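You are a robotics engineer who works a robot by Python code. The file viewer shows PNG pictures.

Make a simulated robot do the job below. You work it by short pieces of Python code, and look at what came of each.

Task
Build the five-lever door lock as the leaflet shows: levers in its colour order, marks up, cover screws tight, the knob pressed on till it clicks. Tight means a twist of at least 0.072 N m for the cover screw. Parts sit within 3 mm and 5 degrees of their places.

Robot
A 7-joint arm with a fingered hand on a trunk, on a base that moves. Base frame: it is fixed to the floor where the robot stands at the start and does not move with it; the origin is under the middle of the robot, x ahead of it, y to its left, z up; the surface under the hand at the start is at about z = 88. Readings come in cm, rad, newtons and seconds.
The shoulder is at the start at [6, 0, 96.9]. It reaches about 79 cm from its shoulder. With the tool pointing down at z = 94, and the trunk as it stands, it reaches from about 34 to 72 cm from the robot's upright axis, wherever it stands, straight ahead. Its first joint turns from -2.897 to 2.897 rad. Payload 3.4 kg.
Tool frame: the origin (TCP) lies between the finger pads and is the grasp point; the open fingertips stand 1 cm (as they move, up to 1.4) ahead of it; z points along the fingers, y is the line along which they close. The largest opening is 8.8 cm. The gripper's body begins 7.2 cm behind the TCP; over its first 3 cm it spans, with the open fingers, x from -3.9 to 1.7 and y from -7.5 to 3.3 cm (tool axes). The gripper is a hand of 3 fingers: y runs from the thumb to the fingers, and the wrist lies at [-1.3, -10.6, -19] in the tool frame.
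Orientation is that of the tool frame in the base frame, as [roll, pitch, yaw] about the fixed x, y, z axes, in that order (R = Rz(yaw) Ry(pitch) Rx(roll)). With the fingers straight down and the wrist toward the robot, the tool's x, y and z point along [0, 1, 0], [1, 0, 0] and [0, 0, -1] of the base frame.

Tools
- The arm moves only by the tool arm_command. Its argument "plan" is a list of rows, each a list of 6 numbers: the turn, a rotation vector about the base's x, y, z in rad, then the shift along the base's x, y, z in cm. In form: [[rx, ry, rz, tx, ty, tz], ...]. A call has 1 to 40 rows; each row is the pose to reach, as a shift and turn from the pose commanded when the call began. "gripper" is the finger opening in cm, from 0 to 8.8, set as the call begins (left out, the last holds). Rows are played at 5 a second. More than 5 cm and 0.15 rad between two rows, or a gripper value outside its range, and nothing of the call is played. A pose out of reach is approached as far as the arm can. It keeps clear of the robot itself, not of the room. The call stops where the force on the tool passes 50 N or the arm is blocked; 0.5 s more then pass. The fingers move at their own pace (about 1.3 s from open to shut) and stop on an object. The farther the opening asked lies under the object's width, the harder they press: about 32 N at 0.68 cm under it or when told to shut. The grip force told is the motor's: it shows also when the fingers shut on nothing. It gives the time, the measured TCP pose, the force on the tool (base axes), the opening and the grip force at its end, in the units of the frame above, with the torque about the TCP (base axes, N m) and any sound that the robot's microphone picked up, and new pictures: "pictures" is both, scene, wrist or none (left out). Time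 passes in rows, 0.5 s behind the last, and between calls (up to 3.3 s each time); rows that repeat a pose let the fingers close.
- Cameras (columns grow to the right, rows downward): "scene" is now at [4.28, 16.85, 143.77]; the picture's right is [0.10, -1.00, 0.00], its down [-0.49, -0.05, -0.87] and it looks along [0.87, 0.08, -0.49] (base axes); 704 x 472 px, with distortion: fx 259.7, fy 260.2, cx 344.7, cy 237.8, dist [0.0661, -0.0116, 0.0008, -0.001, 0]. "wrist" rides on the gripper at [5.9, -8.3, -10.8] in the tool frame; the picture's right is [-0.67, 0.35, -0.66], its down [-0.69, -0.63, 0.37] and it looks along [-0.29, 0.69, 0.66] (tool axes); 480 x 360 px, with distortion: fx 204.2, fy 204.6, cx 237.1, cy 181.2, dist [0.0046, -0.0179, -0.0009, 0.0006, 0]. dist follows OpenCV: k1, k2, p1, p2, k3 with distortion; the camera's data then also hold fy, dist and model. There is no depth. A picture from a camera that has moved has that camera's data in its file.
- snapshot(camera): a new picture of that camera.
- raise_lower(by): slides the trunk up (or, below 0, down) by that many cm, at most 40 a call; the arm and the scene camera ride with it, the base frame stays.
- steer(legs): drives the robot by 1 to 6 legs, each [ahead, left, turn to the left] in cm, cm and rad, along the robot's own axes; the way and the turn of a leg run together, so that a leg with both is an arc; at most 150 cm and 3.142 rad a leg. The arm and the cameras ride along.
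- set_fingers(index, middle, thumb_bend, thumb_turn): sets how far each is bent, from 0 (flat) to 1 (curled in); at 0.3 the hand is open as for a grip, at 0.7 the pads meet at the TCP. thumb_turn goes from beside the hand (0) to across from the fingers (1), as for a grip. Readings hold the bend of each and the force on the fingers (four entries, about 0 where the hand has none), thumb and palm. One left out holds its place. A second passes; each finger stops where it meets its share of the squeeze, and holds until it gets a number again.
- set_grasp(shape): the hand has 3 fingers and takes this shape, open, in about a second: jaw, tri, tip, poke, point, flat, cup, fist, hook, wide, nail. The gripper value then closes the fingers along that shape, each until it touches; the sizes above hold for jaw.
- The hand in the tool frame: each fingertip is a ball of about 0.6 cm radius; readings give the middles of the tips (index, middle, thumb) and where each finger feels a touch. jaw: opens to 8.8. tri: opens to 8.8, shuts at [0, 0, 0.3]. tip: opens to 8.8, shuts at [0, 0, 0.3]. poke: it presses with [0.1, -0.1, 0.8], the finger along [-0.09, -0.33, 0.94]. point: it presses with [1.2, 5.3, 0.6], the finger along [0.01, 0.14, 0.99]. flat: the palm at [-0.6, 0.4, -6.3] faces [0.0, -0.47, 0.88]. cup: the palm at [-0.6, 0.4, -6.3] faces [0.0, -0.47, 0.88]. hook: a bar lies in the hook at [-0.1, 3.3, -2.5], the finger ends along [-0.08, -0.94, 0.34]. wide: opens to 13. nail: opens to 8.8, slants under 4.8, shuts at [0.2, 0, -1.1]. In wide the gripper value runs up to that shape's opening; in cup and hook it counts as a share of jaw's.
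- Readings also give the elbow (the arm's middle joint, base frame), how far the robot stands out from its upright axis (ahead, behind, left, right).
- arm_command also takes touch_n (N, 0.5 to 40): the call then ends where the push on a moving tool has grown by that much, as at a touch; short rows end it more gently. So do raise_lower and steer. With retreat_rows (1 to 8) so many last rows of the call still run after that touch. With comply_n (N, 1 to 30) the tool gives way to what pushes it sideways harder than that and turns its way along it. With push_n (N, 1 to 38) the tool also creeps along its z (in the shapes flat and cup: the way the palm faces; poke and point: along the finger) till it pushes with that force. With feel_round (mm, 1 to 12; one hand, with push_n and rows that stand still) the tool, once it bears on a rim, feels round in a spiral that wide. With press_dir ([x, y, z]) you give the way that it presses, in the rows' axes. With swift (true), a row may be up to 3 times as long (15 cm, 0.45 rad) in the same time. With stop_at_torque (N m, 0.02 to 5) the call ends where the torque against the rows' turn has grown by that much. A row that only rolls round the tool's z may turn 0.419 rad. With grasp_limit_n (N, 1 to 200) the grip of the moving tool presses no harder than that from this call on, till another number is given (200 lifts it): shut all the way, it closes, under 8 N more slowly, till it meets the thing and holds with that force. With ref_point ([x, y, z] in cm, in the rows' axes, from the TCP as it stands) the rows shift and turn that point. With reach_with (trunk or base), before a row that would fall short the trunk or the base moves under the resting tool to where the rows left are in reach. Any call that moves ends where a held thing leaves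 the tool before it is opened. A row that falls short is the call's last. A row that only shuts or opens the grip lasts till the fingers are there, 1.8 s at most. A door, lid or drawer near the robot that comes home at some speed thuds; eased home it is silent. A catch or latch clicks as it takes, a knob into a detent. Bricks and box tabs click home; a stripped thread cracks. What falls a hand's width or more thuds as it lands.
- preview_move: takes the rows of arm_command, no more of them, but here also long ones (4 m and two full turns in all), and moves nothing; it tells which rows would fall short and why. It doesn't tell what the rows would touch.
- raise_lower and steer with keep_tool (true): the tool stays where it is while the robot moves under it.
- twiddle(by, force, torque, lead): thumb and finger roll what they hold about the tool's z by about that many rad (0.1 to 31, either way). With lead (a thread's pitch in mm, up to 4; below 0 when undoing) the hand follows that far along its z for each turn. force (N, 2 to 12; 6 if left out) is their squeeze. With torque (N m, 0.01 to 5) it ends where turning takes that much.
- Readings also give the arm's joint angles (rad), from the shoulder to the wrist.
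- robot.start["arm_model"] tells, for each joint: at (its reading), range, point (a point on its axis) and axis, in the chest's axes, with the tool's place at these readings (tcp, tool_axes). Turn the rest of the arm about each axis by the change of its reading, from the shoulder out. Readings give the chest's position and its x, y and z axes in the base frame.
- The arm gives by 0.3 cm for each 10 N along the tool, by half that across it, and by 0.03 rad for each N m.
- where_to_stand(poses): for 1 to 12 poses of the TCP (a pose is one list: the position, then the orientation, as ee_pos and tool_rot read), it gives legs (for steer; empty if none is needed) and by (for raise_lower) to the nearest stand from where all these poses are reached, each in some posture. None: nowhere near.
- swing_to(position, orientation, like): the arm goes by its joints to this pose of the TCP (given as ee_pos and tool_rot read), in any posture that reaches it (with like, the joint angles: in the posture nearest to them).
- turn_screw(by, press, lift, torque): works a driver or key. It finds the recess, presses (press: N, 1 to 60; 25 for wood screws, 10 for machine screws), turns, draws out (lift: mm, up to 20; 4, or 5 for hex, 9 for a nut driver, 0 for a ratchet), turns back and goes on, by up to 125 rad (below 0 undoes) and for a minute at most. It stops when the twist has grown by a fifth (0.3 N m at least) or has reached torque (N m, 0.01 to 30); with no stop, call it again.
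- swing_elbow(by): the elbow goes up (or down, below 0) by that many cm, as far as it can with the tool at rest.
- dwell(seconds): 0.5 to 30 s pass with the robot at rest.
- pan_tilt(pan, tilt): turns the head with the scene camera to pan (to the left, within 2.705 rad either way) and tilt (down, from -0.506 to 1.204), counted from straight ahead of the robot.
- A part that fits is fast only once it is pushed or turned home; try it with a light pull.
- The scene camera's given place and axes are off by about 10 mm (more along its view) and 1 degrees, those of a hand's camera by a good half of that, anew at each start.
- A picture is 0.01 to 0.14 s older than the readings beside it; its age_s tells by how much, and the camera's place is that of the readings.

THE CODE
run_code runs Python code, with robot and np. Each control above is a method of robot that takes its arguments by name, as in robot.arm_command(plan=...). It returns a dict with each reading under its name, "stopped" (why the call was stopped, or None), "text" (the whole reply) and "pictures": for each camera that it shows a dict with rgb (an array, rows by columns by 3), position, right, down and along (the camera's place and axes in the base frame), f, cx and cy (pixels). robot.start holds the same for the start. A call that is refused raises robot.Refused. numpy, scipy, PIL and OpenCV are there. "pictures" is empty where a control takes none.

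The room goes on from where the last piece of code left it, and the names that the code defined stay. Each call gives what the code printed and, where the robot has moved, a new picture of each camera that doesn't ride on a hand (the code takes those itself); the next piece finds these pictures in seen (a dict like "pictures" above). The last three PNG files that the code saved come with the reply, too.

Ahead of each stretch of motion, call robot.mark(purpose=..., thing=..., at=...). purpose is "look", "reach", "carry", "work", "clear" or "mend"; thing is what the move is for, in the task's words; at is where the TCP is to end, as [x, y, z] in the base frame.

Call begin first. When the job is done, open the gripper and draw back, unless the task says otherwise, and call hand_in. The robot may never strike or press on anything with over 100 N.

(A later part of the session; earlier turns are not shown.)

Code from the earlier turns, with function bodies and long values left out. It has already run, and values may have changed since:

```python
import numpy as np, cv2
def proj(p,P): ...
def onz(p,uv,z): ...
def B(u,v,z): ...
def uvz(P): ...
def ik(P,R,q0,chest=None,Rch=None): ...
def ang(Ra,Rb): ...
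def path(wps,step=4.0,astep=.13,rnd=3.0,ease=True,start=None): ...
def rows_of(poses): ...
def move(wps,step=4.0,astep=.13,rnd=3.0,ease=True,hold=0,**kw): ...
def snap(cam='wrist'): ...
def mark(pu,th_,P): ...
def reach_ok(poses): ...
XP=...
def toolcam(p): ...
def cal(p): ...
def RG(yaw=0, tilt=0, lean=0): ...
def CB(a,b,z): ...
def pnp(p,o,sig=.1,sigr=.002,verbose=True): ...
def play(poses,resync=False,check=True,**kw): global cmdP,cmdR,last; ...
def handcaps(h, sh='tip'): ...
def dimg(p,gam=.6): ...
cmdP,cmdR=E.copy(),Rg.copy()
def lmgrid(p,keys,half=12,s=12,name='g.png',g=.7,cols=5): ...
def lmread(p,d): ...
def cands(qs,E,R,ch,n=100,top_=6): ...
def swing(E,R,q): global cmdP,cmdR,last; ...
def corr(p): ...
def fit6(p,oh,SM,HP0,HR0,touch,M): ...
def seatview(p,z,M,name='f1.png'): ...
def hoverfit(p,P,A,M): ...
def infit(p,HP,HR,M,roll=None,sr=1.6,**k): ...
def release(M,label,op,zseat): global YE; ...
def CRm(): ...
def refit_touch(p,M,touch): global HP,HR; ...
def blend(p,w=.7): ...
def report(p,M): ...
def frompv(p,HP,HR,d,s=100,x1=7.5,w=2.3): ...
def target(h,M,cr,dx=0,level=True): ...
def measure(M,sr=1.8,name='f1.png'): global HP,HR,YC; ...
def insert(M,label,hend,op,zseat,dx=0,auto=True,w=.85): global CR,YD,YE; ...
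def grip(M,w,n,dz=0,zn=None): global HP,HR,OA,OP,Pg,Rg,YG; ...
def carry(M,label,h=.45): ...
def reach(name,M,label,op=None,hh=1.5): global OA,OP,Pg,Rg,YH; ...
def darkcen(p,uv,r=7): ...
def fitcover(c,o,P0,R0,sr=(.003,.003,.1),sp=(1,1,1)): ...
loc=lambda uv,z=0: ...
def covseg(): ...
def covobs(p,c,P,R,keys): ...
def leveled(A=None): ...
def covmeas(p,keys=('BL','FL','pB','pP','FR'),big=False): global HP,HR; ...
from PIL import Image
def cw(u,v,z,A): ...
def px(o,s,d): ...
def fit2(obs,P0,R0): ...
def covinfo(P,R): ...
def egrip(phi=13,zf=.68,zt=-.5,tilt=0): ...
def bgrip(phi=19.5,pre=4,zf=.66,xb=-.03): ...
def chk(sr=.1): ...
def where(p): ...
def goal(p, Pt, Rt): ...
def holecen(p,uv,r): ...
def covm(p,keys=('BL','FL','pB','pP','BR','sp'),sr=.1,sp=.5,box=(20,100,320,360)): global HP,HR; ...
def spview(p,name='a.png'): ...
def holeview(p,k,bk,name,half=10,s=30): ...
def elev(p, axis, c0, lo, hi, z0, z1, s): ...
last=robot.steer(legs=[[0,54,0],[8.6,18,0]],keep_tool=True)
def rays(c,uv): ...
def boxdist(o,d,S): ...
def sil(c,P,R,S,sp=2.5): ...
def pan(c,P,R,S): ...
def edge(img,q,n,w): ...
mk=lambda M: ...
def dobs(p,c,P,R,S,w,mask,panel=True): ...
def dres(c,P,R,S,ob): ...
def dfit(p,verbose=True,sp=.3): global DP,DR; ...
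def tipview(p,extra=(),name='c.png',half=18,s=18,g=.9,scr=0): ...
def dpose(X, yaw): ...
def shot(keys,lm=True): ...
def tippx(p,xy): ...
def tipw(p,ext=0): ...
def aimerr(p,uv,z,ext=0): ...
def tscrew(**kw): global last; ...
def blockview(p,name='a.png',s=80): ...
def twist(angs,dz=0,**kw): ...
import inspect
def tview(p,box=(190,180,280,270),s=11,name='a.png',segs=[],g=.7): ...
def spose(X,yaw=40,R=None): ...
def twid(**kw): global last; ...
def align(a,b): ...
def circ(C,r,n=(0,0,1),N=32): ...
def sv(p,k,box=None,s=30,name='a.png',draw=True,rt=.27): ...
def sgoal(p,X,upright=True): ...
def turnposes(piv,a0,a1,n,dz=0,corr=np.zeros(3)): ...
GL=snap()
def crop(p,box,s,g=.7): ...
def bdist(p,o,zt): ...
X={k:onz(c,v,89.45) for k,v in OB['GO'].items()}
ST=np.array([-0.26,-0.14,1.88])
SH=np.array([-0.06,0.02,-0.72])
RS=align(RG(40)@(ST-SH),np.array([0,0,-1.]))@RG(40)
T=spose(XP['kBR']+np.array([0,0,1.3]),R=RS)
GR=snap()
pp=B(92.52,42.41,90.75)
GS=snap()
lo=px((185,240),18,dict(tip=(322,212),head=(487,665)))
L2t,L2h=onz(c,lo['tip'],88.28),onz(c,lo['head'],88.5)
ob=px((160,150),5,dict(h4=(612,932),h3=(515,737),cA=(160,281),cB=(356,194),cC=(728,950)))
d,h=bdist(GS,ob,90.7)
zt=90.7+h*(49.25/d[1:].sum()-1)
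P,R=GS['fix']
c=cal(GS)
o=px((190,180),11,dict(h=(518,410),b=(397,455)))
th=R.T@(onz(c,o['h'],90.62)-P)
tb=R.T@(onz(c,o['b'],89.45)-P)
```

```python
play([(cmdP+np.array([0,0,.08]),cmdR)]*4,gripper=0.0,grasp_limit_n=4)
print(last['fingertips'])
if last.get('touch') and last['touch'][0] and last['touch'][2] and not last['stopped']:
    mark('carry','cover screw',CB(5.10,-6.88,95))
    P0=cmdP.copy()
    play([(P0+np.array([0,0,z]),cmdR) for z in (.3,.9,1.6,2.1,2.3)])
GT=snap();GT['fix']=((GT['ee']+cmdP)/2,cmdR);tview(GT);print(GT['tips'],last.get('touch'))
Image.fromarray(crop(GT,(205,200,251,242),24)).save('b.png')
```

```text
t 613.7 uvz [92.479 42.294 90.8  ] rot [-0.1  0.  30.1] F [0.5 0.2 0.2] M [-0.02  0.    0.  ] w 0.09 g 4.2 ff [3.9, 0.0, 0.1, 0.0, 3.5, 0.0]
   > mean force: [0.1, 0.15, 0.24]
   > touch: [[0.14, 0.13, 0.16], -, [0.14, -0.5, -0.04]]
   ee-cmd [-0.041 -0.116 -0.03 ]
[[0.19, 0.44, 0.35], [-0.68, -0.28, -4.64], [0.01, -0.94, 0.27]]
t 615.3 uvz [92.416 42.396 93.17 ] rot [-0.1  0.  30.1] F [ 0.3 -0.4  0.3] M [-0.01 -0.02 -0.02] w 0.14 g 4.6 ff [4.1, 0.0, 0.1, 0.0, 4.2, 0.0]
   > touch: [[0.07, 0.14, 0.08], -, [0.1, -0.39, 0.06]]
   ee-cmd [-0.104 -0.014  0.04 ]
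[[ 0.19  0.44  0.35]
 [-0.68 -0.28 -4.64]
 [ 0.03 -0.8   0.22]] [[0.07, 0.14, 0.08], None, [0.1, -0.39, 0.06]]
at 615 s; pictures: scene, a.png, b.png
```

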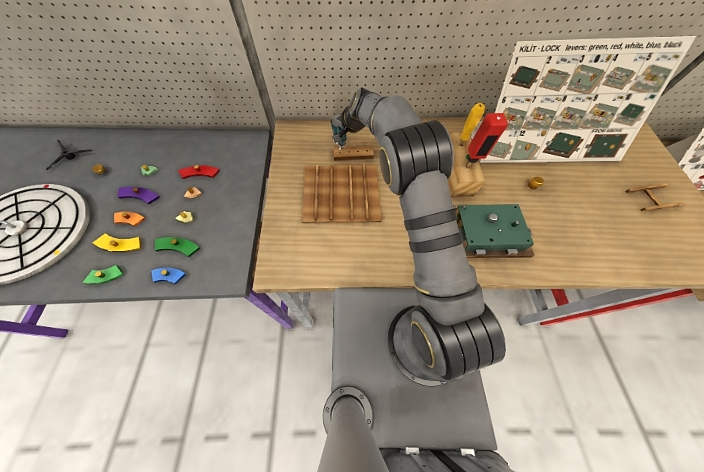

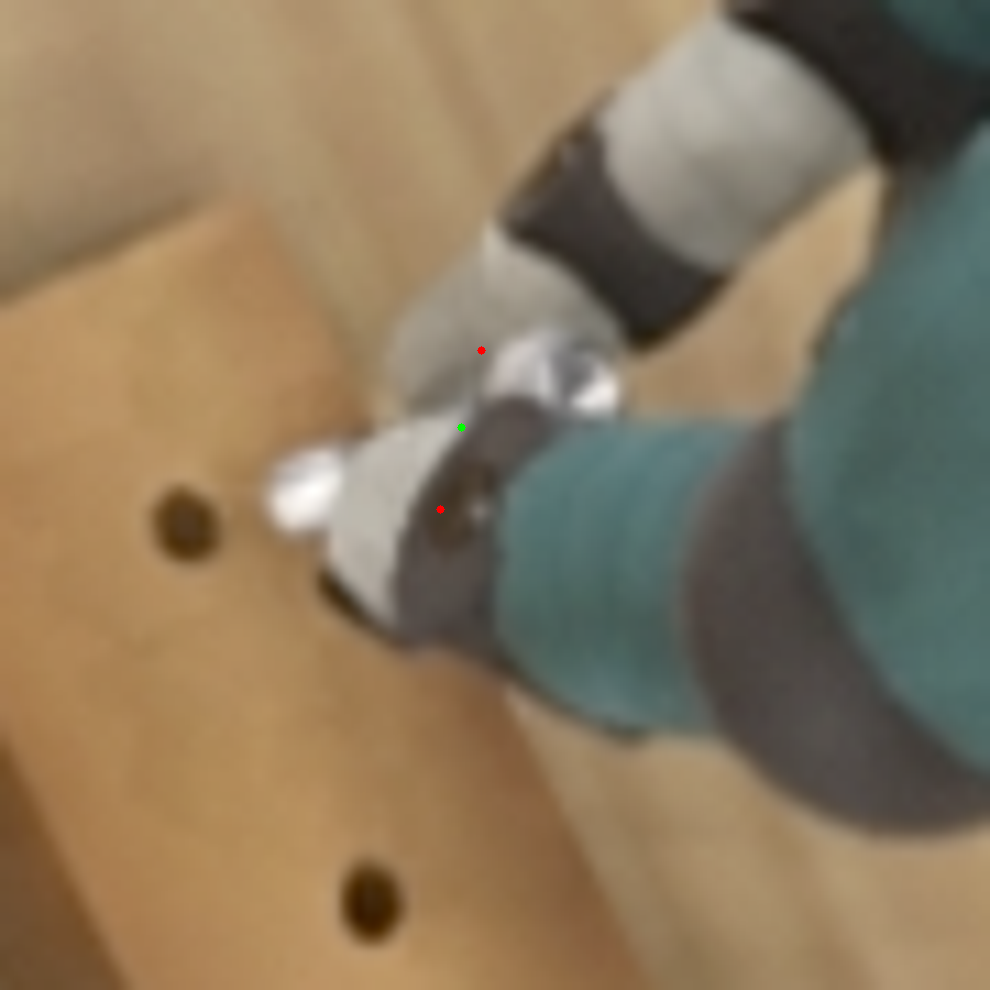

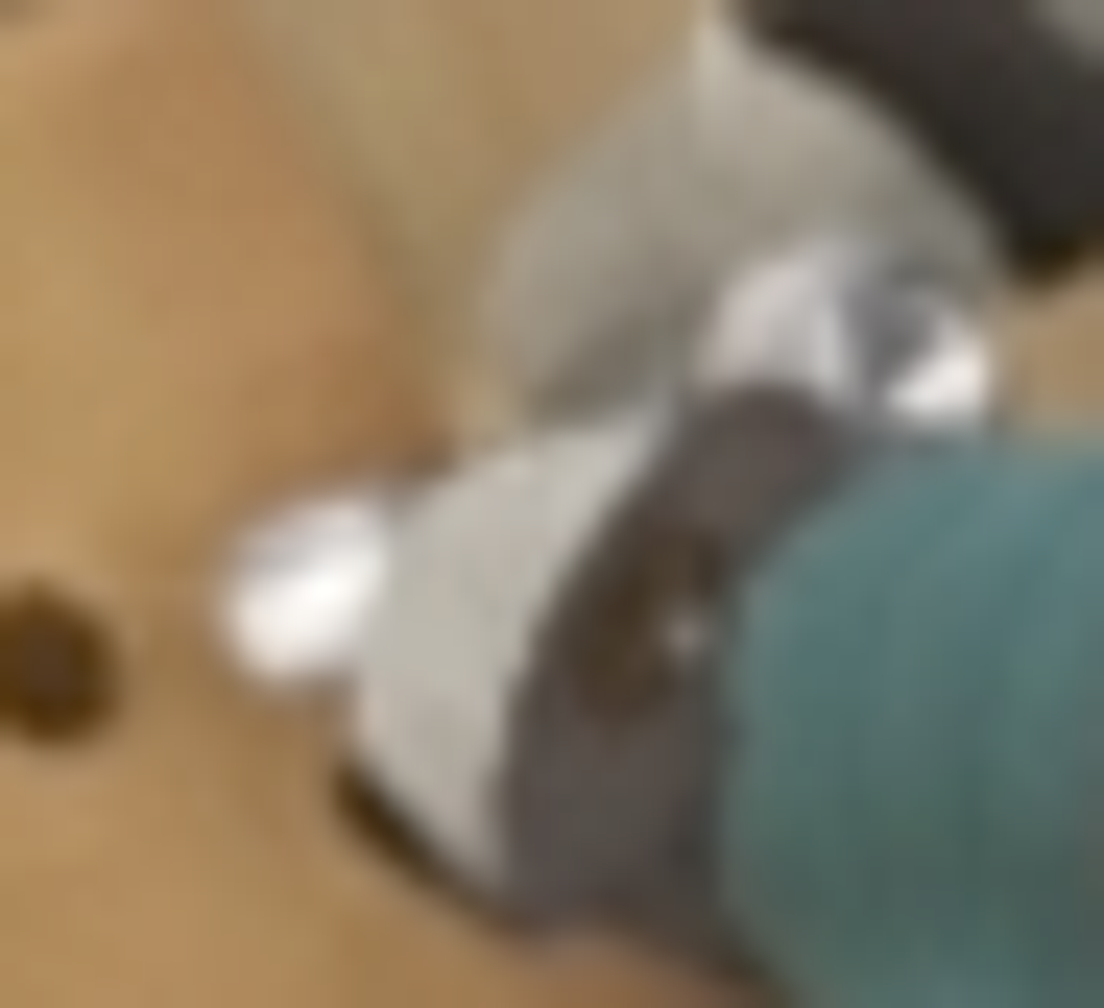

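```python
tc=toolcam(GT);tp=px((205,200),24,dict(t=(284,597),h=(893,352)))
ST=onz(tc,tp['t'],1.98);SH=onz(tc,tp['h'],-.68);print(ST,SH)
RS=align(RG(40)@(ST-SH),np.array([0,0,-1.]))@RG(40)
T=spose(XP['kBR']+np.array([0,0,1.0]),R=RS)
move([(B(89.5,38,96.5),RG(33)),(B(70.5,11,98.5),RS),(T[0]+np.array([0,0,2.2])+B(0,1.5,0),RS),T],step=3.6,hold=1)
GU=snap();GU['fix']=((GU['ee']+cmdP)/2,GU['R']);sv(GU,'kBR',box=(194,208,230,240));lmgrid(GU,['kFR','post','pinP','kbt','tabR'],half=16,s=10,cols=3,name='b.png')
Image.fromarray(cv2.resize(dimg(GU,.7)['rgb'],None,fx=2.5,fy=2.5,interpolation=cv2.INTER_CUBIC)).save('c.png');print(GU['tips'])
```

```text
[ 0.165 -0.269  1.98 ] [ 0.051 -0.069 -0.68 ]
t 620.2 uvz [68.366 -5.312 95.9  ] rot [-1.  -5.  39.9] F [-0.6 -0.1  0.2] M [ 0.    0.   -0.01] w 0.1 g 3.8 ff [3.7, 0.1, 0.0, 0.1, 3.6, 0.0]
   > touch: [[0.22, 0.08, 0.14], -, [0.04, -0.37, 0.14]]
   ee-cmd [-0.002 -0.249 -0.16 ]
box (194, 208, 230, 240) tip [685.125 506.375] hole [444.066 548.59 ]
[[ 0.19  0.44  0.35]
 [-0.68 -0.28 -4.64]
 [ 0.14 -0.96  0.25]]
at 620 s; pictures: scene, a.png, b.png, c.png
```

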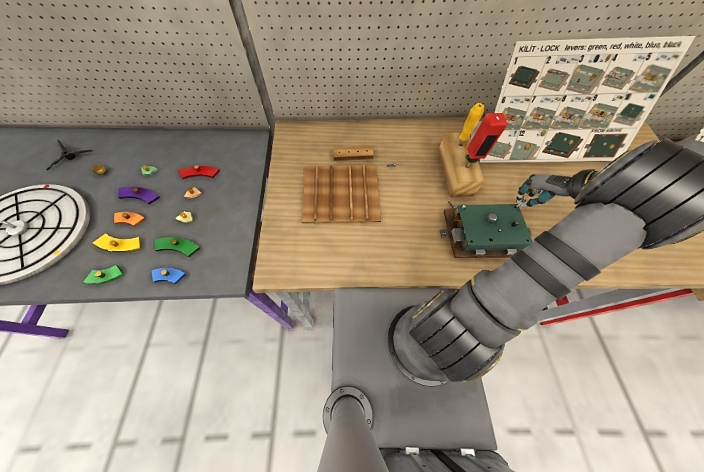

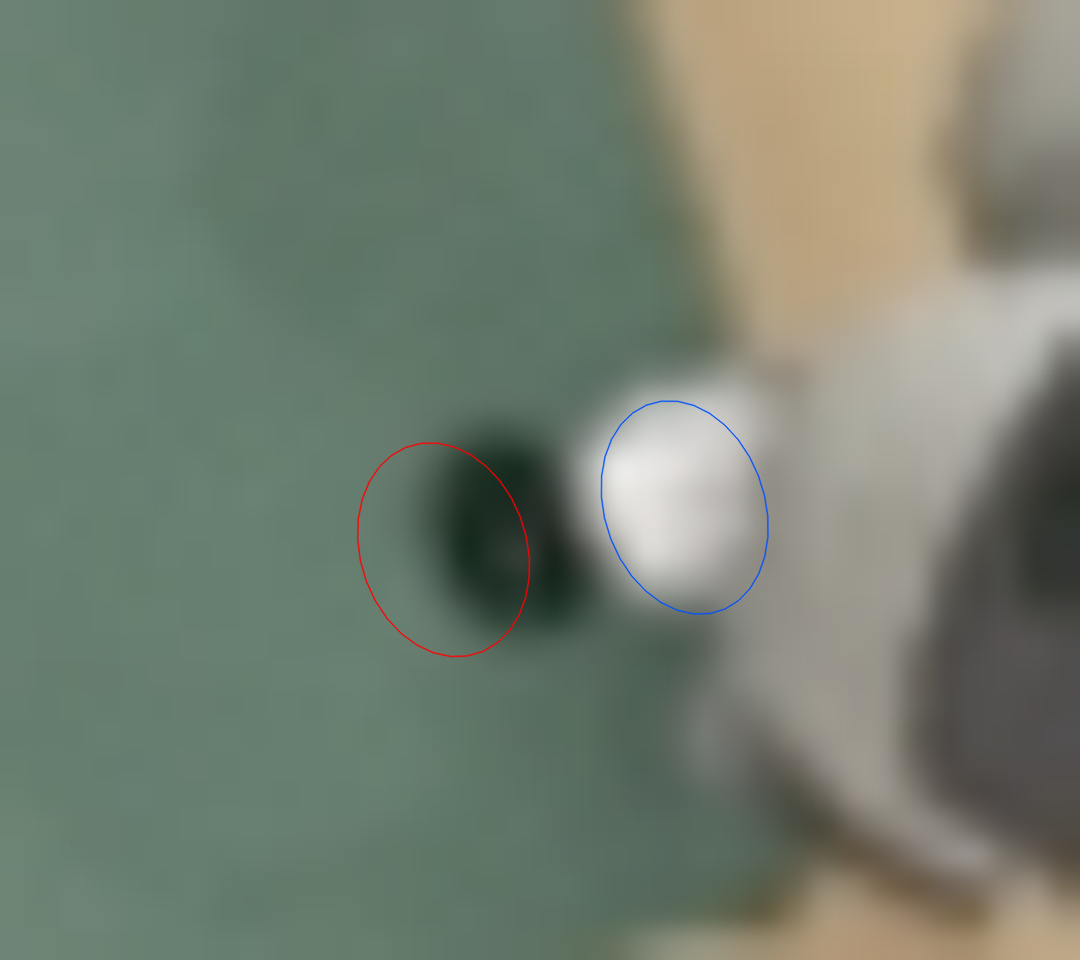

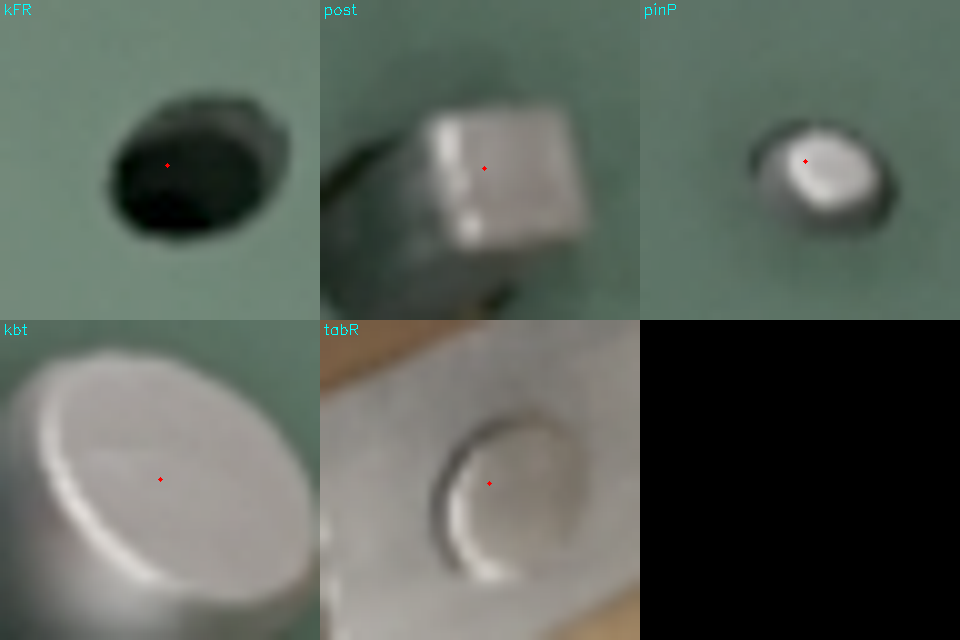

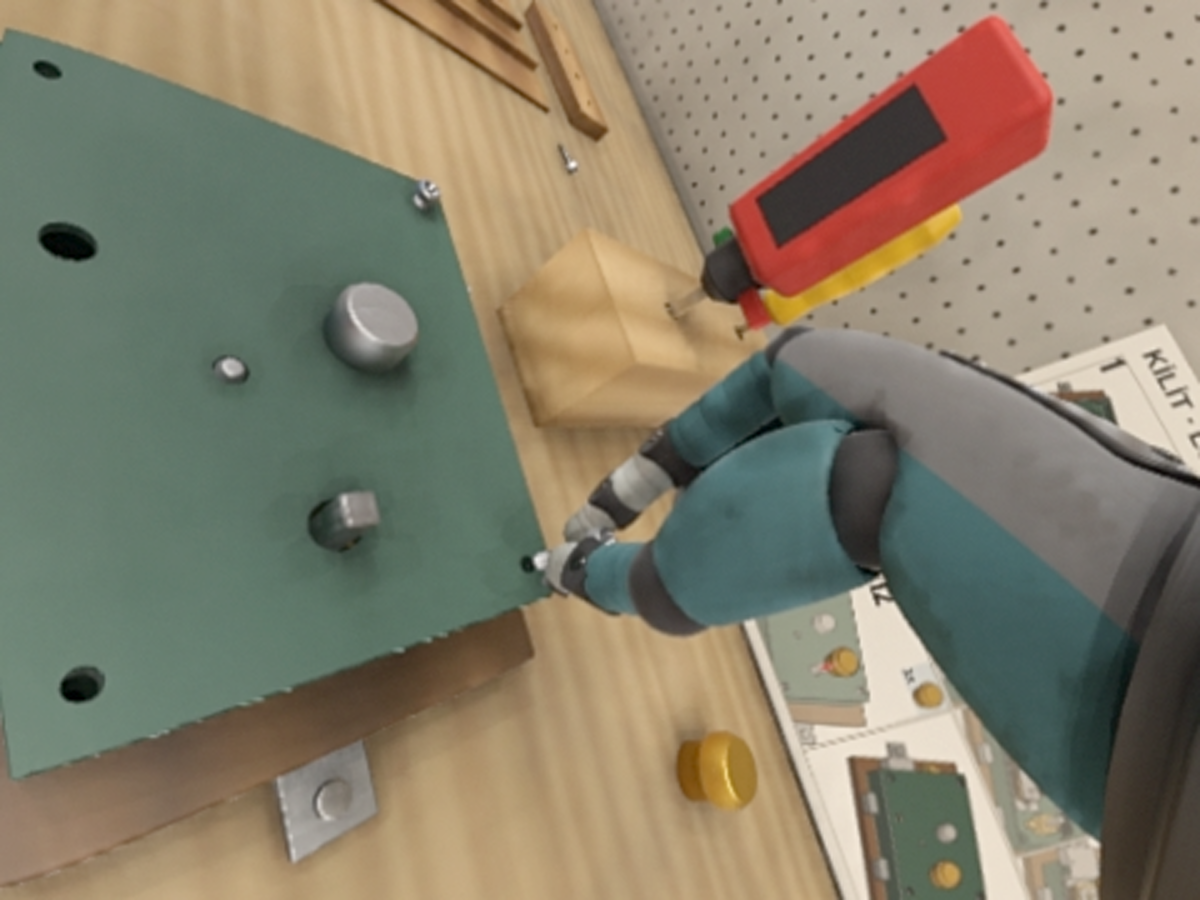

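```python
o=lmread(GU,dict(kFR=(199,167),post=(511,172),pinP=(833,169),tabR=(518,497)));o.update(px(*GU['_b'],dict(kBR=(517,535))));o.update(px((0,0),2.5,dict(kFL=(47,69))))
pnp(GU,o);c=cal(GU);P,R=GU['fix'];print(uvz(P-cmdP))
Hh=onz(c,o['kBR'],93.06);print(uvz(Hh-XP['kBR']))
tp=px(*GU['_b'],dict(t=(657,492)));ST=onz(toolcam(GU),tp['t'],1.98);print(ST,uvz(P+R@ST-Hh))
res={k:o[k]-proj(c,XP[k]) for k in o}
SH=np.array([0.09,-0.09,-.68])
Pc,Rc_,fx=sgoal(GU,Hh+np.array([0,0,.15]));print(uvz(Pc-cmdP),np.degrees(ang(Rc_,cmdR)))
move([(Pc,Rc_)],step=.5,astep=.03,ease=False,hold=1)
GV=snap();GV['fix']=fx;sv(GV,'kBR',box=(194,208,230,240));lmgrid(GV,['kFR','post','pinP','tabR','kFL'],half=16,s=10,cols=3,name='b.png');tview(GV,name='c.png');
```

```text
pnp [-0.084  0.192 -0.092] [ 0.014 -0.008 -0.014] {'kFR': [-0.1, 0.5], 'post': [0.5, -0.3], 'pinP': [-0.0, -1.0], 'tabR': [-0.4, -0.9], 'kBR': [-0.0, 0.5], 'kFL': [-0.1, 0.5]}
[-0.086 -0.057 -0.252]
[0.016 0.041 0.   ]
[ 0.251 -0.292  1.98 ] [-0.172 -0.05   0.742]
[ 0.151  0.072 -0.59 ] 0.8832534656219108
t 621.0 uvz [68.562 -5.123 95.36 ] rot [-1.6 -5.3 39.9] F [ 0.5  0.7 -0.3] M [ 0.01 -0.    0.  ] w 0.1 g 3.9 ff [3.7, 0.0, 0.1, 0.0, 3.7, 0.0]
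   > touch: [[0.24, 0.08, 0.08], -, [0.15, -0.41, 0.1]]
   ee-cmd [ 0.043 -0.132 -0.11 ]
box (194, 208, 230, 240) tip [657. 492.] hole [618.137 523.747]
at 621 s; pictures: scene, a.png, b.png, c.png
```

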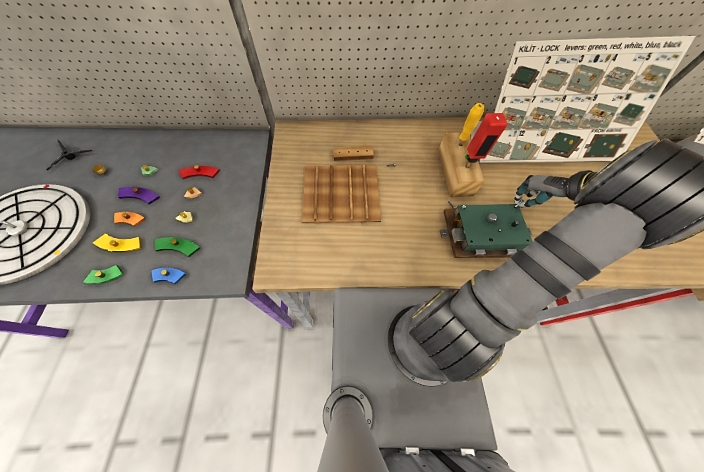

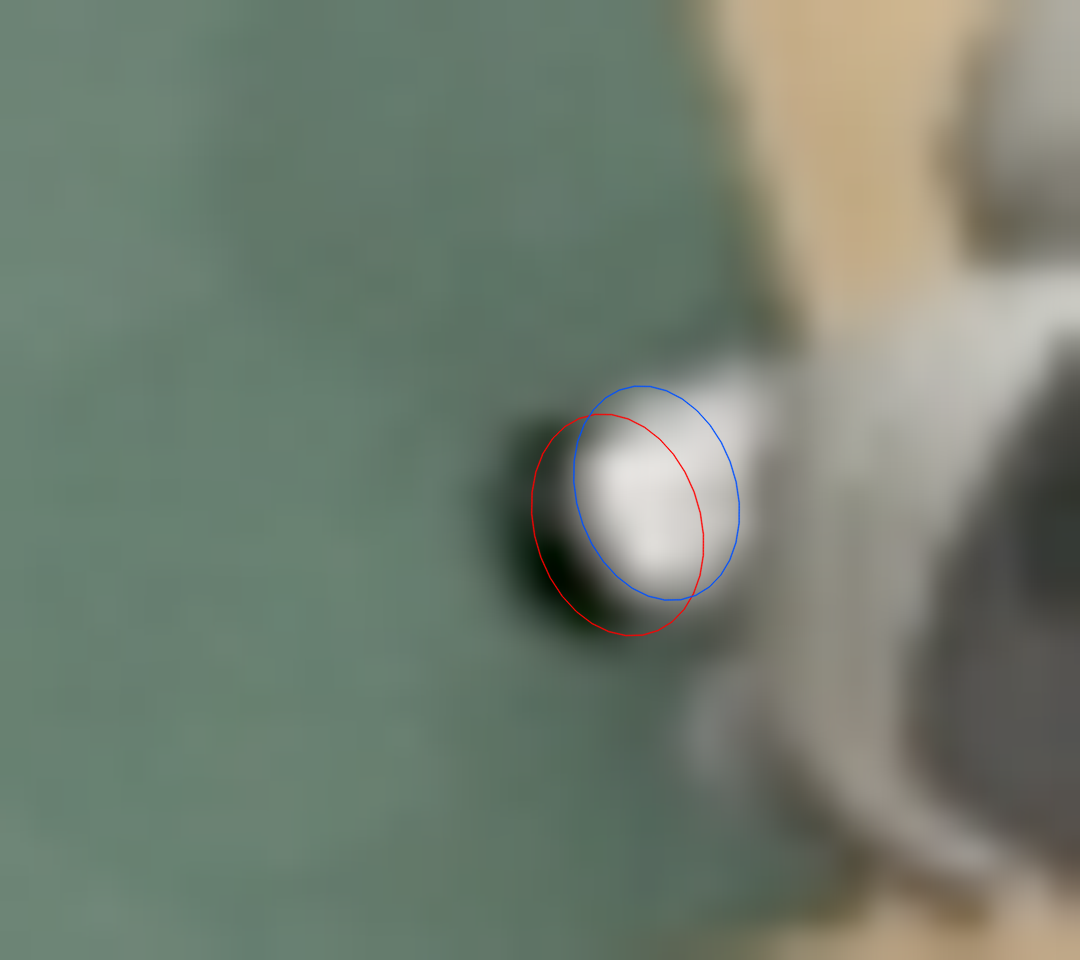

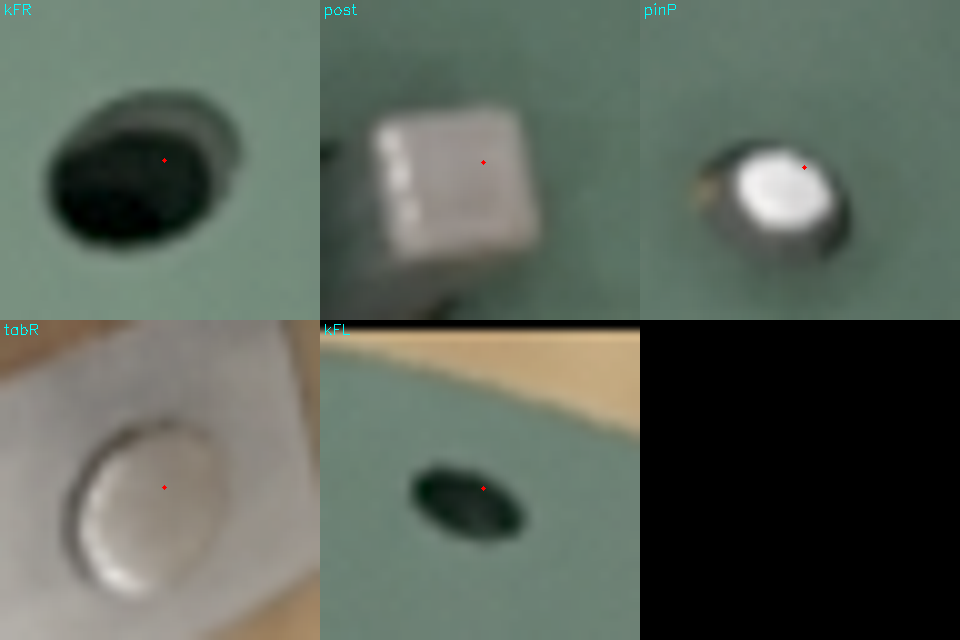

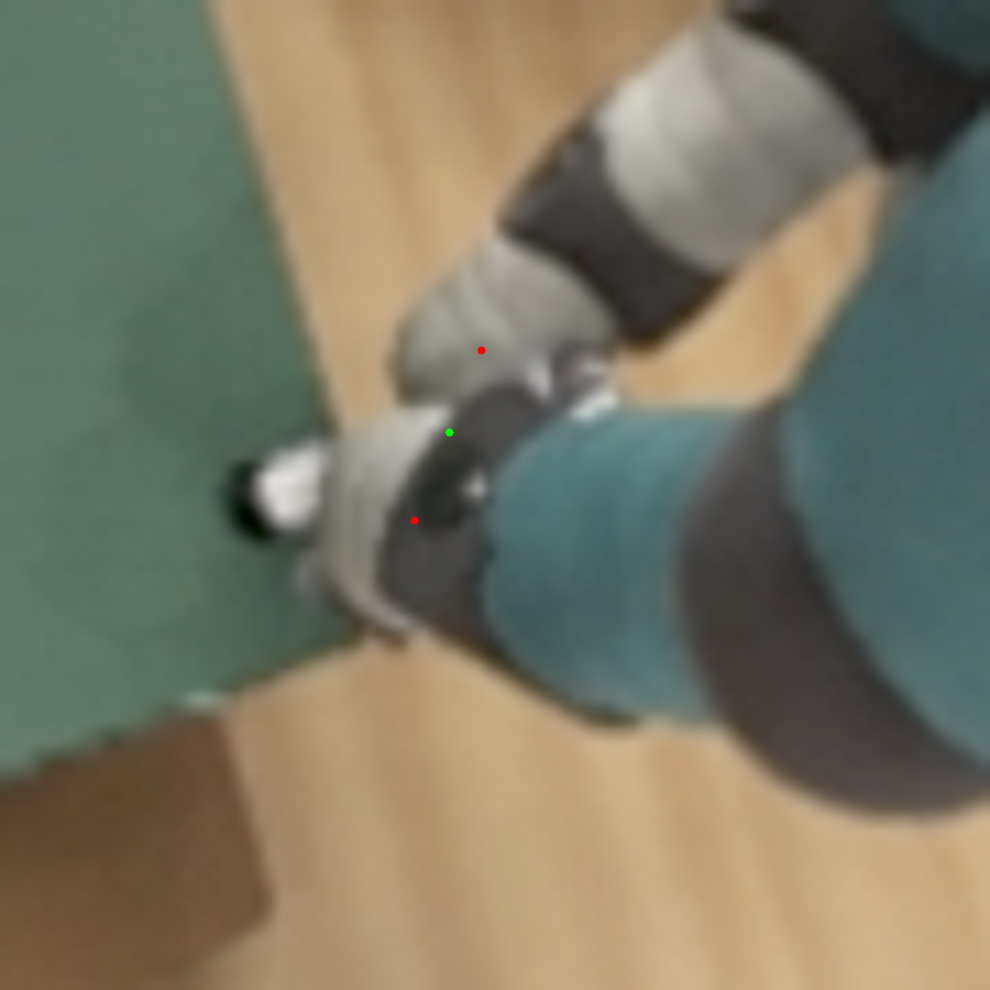

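```python
o=lmread(GV,dict(kFR=(145,171),post=(459,177),pinP=(784,189),tabR=(157,508),kFL=(467,504)))
o={k:v-res[k] for k,v in o.items()}
pnp(GV,o);P,R=GV['fix'];c=cal(GV);print((proj(c,Hh)+.5-np.array([194,208]))*30-.5)
ST=onz(toolcam(GV),px(*GV['_b'],dict(t=(652,503)))['t'],1.98)
e=P+R@ST-Hh;print(ST,uvz(e))
P0=cmdP-np.array([e[0],e[1],0])
ps=[(P0+np.array([0,0,-d]),cmdR) for d in (0,.05,.12,.2,.28,.36,.45,.55,.65,.75,.85,.95,1.05)]
play(ps,touch_n=1.5)
GW=snap();GW['fix']=(P+cmdP-GV['cmd'][0],R);sv(GW,'kBR',box=(196,205,232,237));lmgrid(GW,['kFR','post','pinP','tabR','kFL'],half=16,s=10,cols=3,name='b.png')
print(uvz(cmdP-P0));tview(GW,name='c.png');
```

```text
pnp [-0.062  0.091 -0.062] [ 0.012 -0.023  0.021] {'kFR': [-0.1, -0.1], 'post': [-0.1, -0.0], 'pinP': [0.1, 0.2], 'tabR': [0.1, -0.2], 'kFL': [-0.1, -0.0]}
[582.203 528.545]
[ 0.249 -0.325  1.98 ] [0.039 0.    0.228]
t 624.0 uvz [68.33  -5.113 94.3  ] rot [-1.6 -5.3 39.9] F [0.3 0.6 0.3] M [-0.03 -0.01  0.01] w 0.21 g 3.8 ff [3.5, 0.1, 0.1, 0.1, 3.5, 0.0]
   > touch: [[0.1, 0.07, 0.21], -, [0.09, -0.38, 0.1]]
   ee-cmd [-0.15  -0.122 -0.12 ]
box (196, 205, 232, 237) tip [592. 593.] hole [811.966 525.544]
[ 0.    0.   -1.05]
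at 624 s; pictures: scene, a.png, b.png, c.png
```

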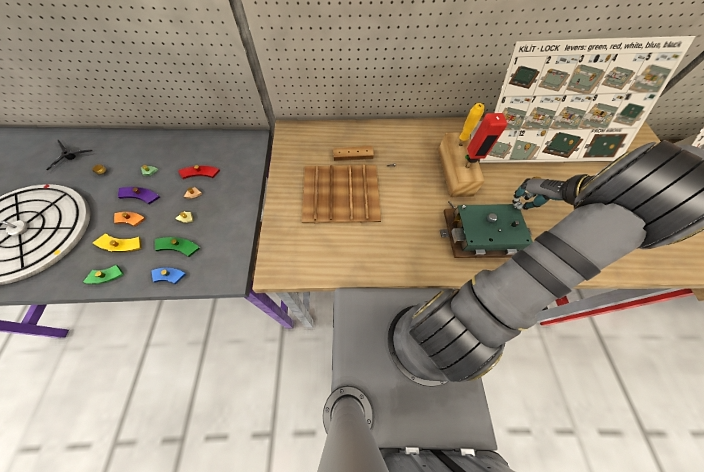

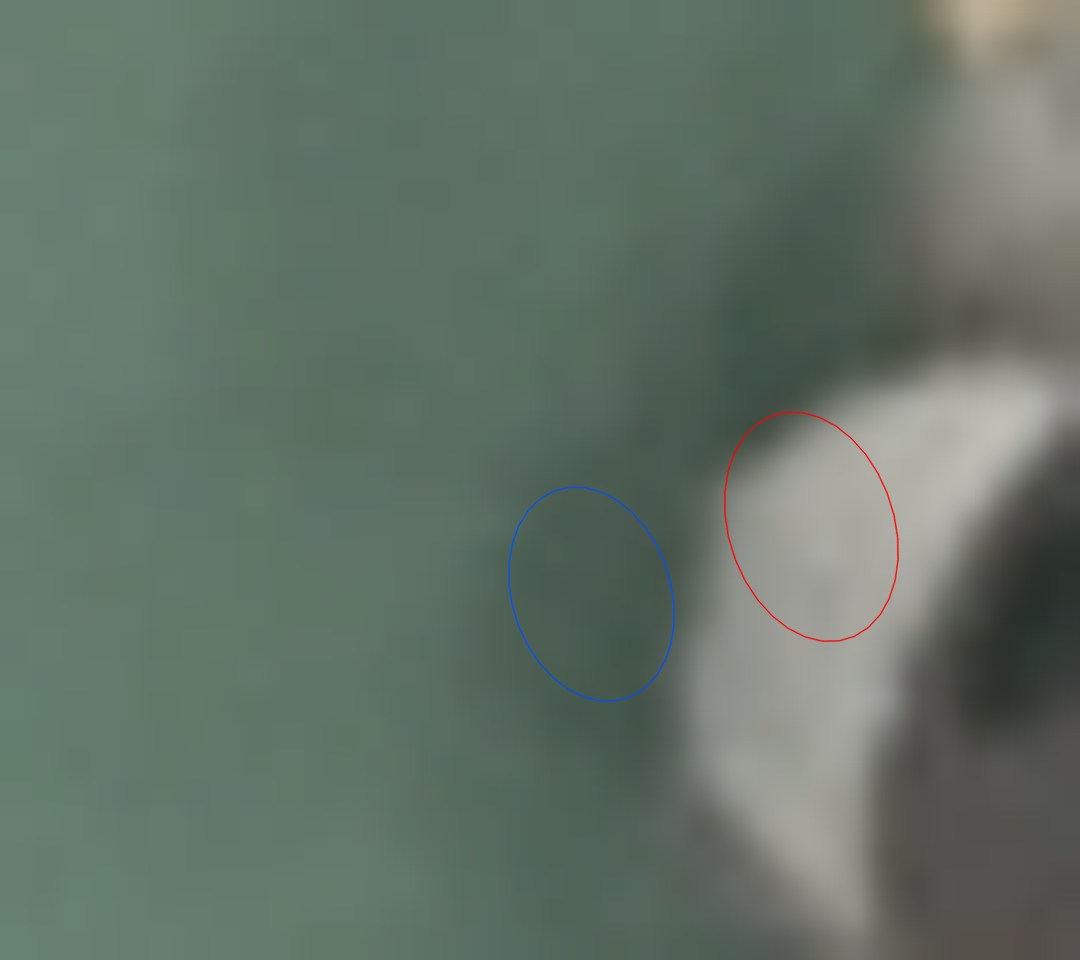

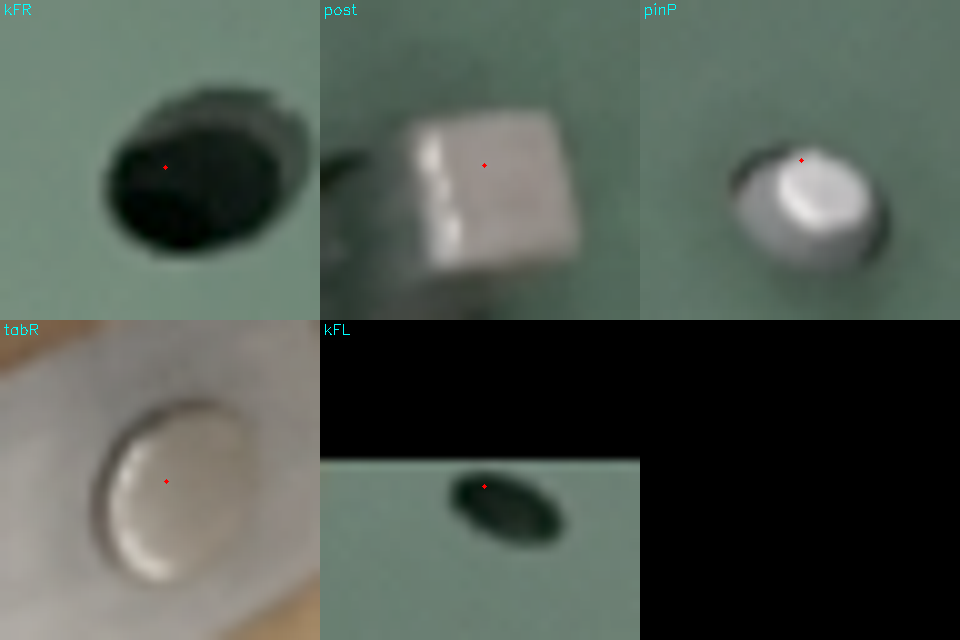

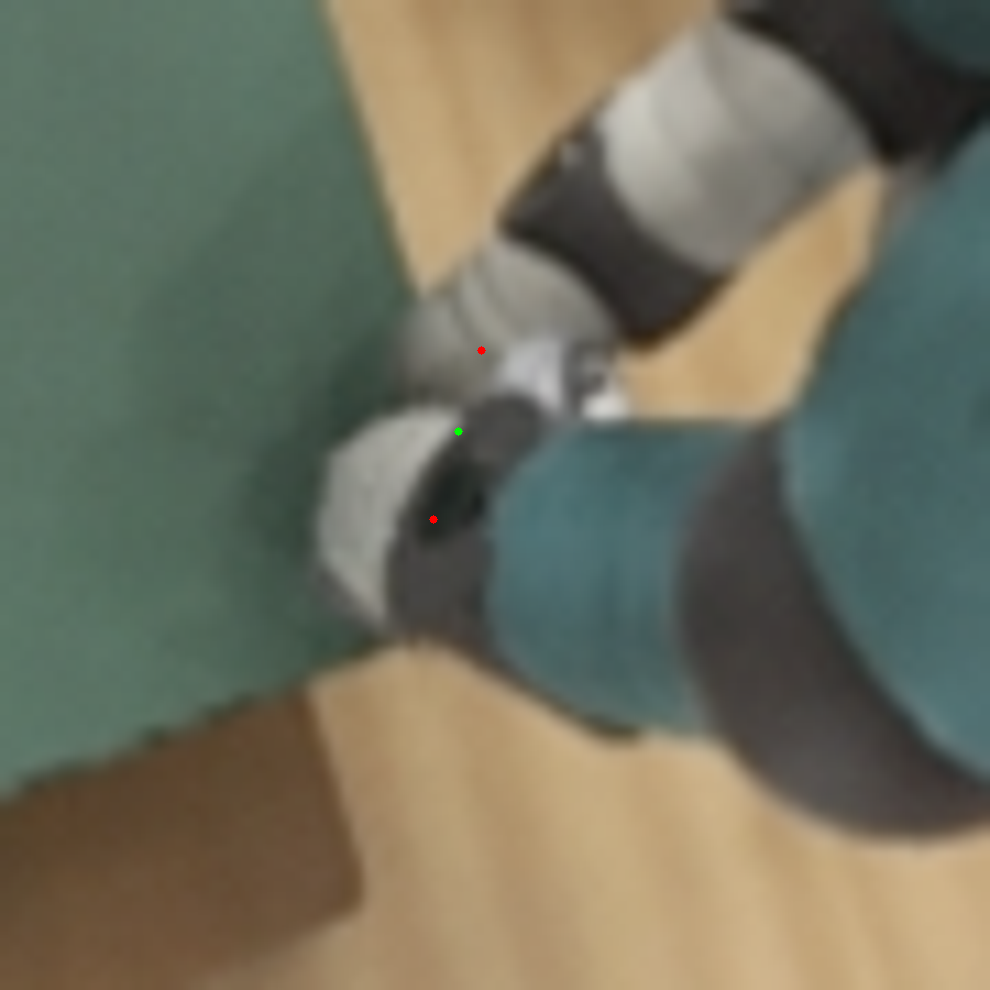

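```python
mark('clear','cover screw',cmdP+np.array([0,0,3]))
P0=cmdP.copy()
play([(P0+np.array([0,0,z]),cmdR) for z in (0,0.05,0.15,.6,1.6,2.6,3.0)],gripper=2.0)
GX=snap();GX['fix']=((GX['ee']+cmdP)/2,GX['R']);tview(GX,box=(160,190,260,270),s=10)
am=robot.start['arm_model'];print(am)
S=snap('scene');cs=cal(S)
print([uvz(onz(cs,np.array(q,float),88.03)) for q in ((300,289),(400,288),(500,288),(600,288),(690,288))])
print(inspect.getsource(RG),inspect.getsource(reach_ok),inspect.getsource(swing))
```

```text
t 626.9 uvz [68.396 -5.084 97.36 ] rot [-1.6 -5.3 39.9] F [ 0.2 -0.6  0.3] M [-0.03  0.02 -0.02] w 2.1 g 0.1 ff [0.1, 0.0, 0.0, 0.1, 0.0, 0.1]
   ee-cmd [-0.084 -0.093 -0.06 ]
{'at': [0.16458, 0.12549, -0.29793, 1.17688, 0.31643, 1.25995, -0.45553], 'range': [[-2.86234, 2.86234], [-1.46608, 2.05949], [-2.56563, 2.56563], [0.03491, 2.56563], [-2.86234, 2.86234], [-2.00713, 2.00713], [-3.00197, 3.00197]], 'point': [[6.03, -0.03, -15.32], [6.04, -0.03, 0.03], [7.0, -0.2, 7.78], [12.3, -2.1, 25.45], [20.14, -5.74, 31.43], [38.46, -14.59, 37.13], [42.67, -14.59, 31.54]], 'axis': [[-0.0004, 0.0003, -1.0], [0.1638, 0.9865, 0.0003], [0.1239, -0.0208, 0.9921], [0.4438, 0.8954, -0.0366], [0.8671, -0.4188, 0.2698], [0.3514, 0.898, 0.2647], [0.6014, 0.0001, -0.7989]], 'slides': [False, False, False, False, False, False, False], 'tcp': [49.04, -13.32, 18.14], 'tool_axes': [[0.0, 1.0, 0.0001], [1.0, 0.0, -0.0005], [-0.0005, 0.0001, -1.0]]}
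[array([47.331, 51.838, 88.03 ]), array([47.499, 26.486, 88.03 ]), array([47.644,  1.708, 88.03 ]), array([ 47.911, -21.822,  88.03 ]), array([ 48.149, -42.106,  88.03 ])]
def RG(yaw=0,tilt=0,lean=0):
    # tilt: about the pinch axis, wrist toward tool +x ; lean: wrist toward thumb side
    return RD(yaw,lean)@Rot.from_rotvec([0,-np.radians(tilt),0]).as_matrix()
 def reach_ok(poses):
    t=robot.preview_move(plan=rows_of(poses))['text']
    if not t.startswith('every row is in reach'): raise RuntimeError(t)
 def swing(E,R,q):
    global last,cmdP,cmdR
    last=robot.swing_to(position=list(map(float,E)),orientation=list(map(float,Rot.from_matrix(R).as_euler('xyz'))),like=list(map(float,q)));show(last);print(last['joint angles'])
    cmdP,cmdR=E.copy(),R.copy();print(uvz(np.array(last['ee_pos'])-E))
at 627 s; pictures: scene, a.png
```

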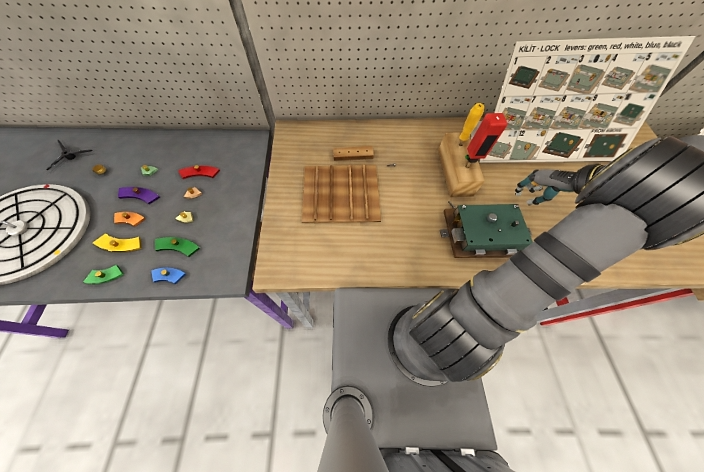

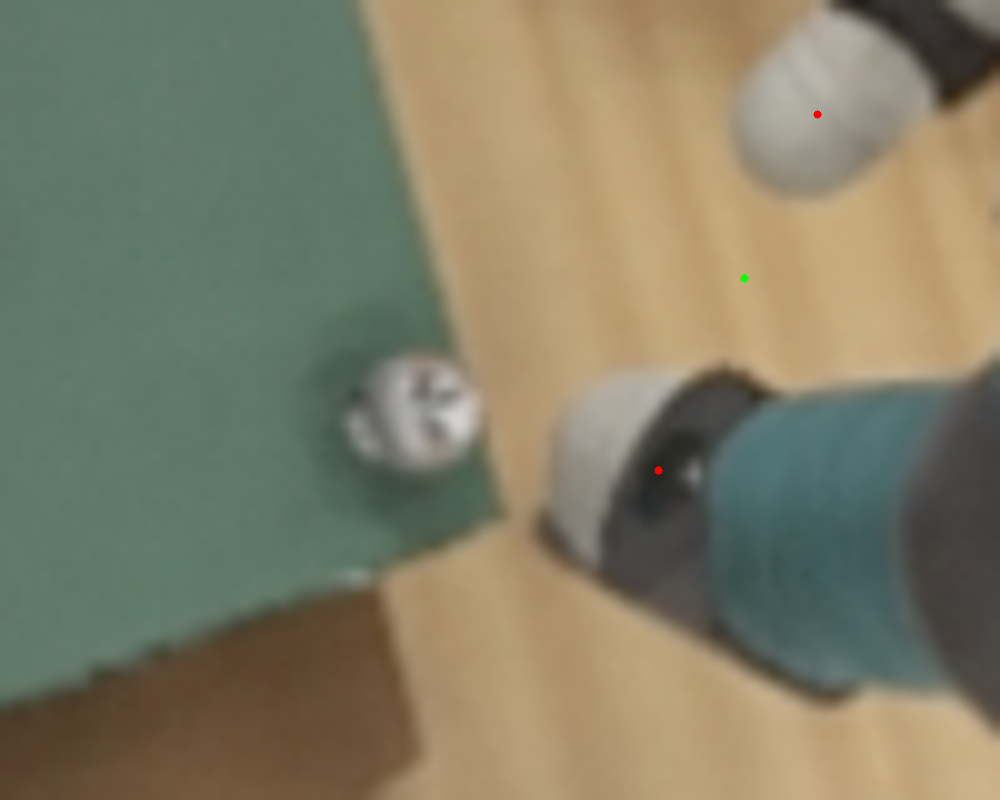

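```python
print({k:uvz(XP[k]).round(2).tolist() for k in XP if k.startswith(('st','rk','tab','c1','c2'))})
q0=np.array(last['joint angles'])
def tryik(lbl,P,R,q):
    qq,e=ik(P,R,q);print(lbl,np.round(qq,2),round(e,2));return qq
q=tryik('pick2',B(87.85,25.5,87.9),RG(3),q0)
for yaw in (-20,-45,-60):
    q1=tryik('down%d'%yaw,B(79,24,87.9),RG(yaw),q)
    q2=q1
    for t in (-20,-40,-58): q2=tryik('  tilt%d'%t,B(79,24,88.6),RG(yaw,t),q2)
q1=tryik('pick1a',B(72.4,9.15,87.9),RG(-30),q0);q1=tryik('pick1',B(72.4,9.15,87.9),RG(-68),q1)
tryik('pick1b',B(72.4,9.15,87.9),RG(112),q0)
for k in ('kFL','kFR'):
    for yaw in (0,40,70,100): tryik(k+str(yaw),XP[k]+np.array([0,0,2]),RG(yaw,26),q0)
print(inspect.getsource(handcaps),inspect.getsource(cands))
```

```text
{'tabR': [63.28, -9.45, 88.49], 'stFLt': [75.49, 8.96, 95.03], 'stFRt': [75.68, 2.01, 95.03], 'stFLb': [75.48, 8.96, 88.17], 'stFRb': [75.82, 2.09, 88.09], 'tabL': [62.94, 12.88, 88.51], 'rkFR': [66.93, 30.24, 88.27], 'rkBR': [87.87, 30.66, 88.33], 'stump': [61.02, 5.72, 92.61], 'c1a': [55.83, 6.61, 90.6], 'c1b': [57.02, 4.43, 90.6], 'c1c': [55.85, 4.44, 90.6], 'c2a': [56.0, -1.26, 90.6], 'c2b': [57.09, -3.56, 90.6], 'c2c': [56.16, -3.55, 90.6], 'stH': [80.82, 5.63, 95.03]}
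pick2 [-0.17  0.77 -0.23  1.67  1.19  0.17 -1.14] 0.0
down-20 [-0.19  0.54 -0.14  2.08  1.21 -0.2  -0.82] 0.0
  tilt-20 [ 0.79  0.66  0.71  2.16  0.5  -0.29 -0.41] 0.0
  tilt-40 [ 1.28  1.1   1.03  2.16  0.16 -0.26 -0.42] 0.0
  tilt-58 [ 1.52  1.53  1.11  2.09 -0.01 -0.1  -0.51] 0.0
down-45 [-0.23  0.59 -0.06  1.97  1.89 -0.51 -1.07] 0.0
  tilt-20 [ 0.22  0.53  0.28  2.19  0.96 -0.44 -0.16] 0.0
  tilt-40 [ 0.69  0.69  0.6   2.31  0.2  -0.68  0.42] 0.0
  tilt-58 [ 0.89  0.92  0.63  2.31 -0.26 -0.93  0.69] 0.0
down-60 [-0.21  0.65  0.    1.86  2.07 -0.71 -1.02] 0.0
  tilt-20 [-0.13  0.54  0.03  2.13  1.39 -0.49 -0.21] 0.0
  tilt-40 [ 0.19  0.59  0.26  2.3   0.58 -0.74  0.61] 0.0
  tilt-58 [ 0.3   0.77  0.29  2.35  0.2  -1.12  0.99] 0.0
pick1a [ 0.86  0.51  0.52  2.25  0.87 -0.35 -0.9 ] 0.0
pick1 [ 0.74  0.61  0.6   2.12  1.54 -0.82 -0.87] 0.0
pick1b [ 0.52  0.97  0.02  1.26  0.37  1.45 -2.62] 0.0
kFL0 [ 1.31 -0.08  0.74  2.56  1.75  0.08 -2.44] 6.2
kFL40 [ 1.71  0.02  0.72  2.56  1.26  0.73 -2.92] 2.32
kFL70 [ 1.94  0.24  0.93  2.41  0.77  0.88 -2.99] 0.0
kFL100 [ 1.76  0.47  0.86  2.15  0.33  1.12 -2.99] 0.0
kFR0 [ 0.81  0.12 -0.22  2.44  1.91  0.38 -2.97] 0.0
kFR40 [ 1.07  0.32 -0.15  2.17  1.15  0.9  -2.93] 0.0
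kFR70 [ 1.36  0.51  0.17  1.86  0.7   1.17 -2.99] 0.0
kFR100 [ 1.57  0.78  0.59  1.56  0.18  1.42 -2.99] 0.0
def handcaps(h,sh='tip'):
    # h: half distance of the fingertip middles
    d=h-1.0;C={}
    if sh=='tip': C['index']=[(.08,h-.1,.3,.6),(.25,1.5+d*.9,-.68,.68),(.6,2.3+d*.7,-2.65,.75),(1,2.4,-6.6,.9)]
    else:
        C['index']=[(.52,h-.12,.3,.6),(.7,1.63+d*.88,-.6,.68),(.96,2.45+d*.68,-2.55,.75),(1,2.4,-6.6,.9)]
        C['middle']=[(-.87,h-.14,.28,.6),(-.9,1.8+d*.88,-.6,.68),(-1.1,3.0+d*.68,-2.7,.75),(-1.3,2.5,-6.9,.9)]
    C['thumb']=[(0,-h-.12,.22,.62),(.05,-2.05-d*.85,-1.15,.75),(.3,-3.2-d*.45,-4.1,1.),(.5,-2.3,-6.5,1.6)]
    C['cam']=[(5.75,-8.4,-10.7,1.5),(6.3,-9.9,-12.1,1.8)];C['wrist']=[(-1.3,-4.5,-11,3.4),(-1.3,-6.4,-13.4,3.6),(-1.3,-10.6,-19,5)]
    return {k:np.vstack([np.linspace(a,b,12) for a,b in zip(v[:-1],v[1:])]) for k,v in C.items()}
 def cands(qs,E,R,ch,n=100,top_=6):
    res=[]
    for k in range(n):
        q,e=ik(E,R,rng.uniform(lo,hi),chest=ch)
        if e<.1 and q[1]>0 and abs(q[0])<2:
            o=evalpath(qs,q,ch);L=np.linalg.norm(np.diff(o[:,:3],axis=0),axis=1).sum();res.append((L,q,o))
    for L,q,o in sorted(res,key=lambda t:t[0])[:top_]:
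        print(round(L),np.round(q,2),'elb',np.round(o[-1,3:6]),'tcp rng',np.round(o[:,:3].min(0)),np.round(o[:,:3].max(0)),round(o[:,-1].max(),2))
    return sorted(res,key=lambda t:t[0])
at 627 s; pictures: none, as the robot has not moved
```

```python
c=cal(GL)
e=px((0,0),2.5,dict(a=(415,482),b=(497,521)))
for z in (89.0,89.3): print([uvz(onz(c,v,z)) for v in e.values()])
Pg=B(72.15,9.05,90.8)
wps=[(B(68.5,0,100),RG(15)),(B(70,9.5,100),RG(-60)),(B(71.8,9.5,96.5),RG(-78)),(Pg,RG(-78))]
ps=path(wps,3.6,.13,2.5,True);r=robot.preview_move(plan=rows_of(ps));print(len(ps),r['text'])
q=q0
for P_,R_ in ps:
    q,e_=ik(P_,R_,q)
print(np.round(q,2),e_)
```

```text
[array([70.496, 11.554, 89.   ]), array([70.607,  8.056, 89.   ])]
[array([70.301, 11.682, 89.3  ]), array([70.41 ,  8.257, 89.3  ])]
20 every row is in reach
fingertips at the last pose, as now bent (base frame): [[70.1, 19.8, 90.4], [68.7, 21.3, 94.7], [68.9, 22.8, 90.5]]
[-0.    0.46 -0.17  2.07 -1.02  0.63  2.08] 1.7592577712333238e-06
at 627 s; pictures: scene
```

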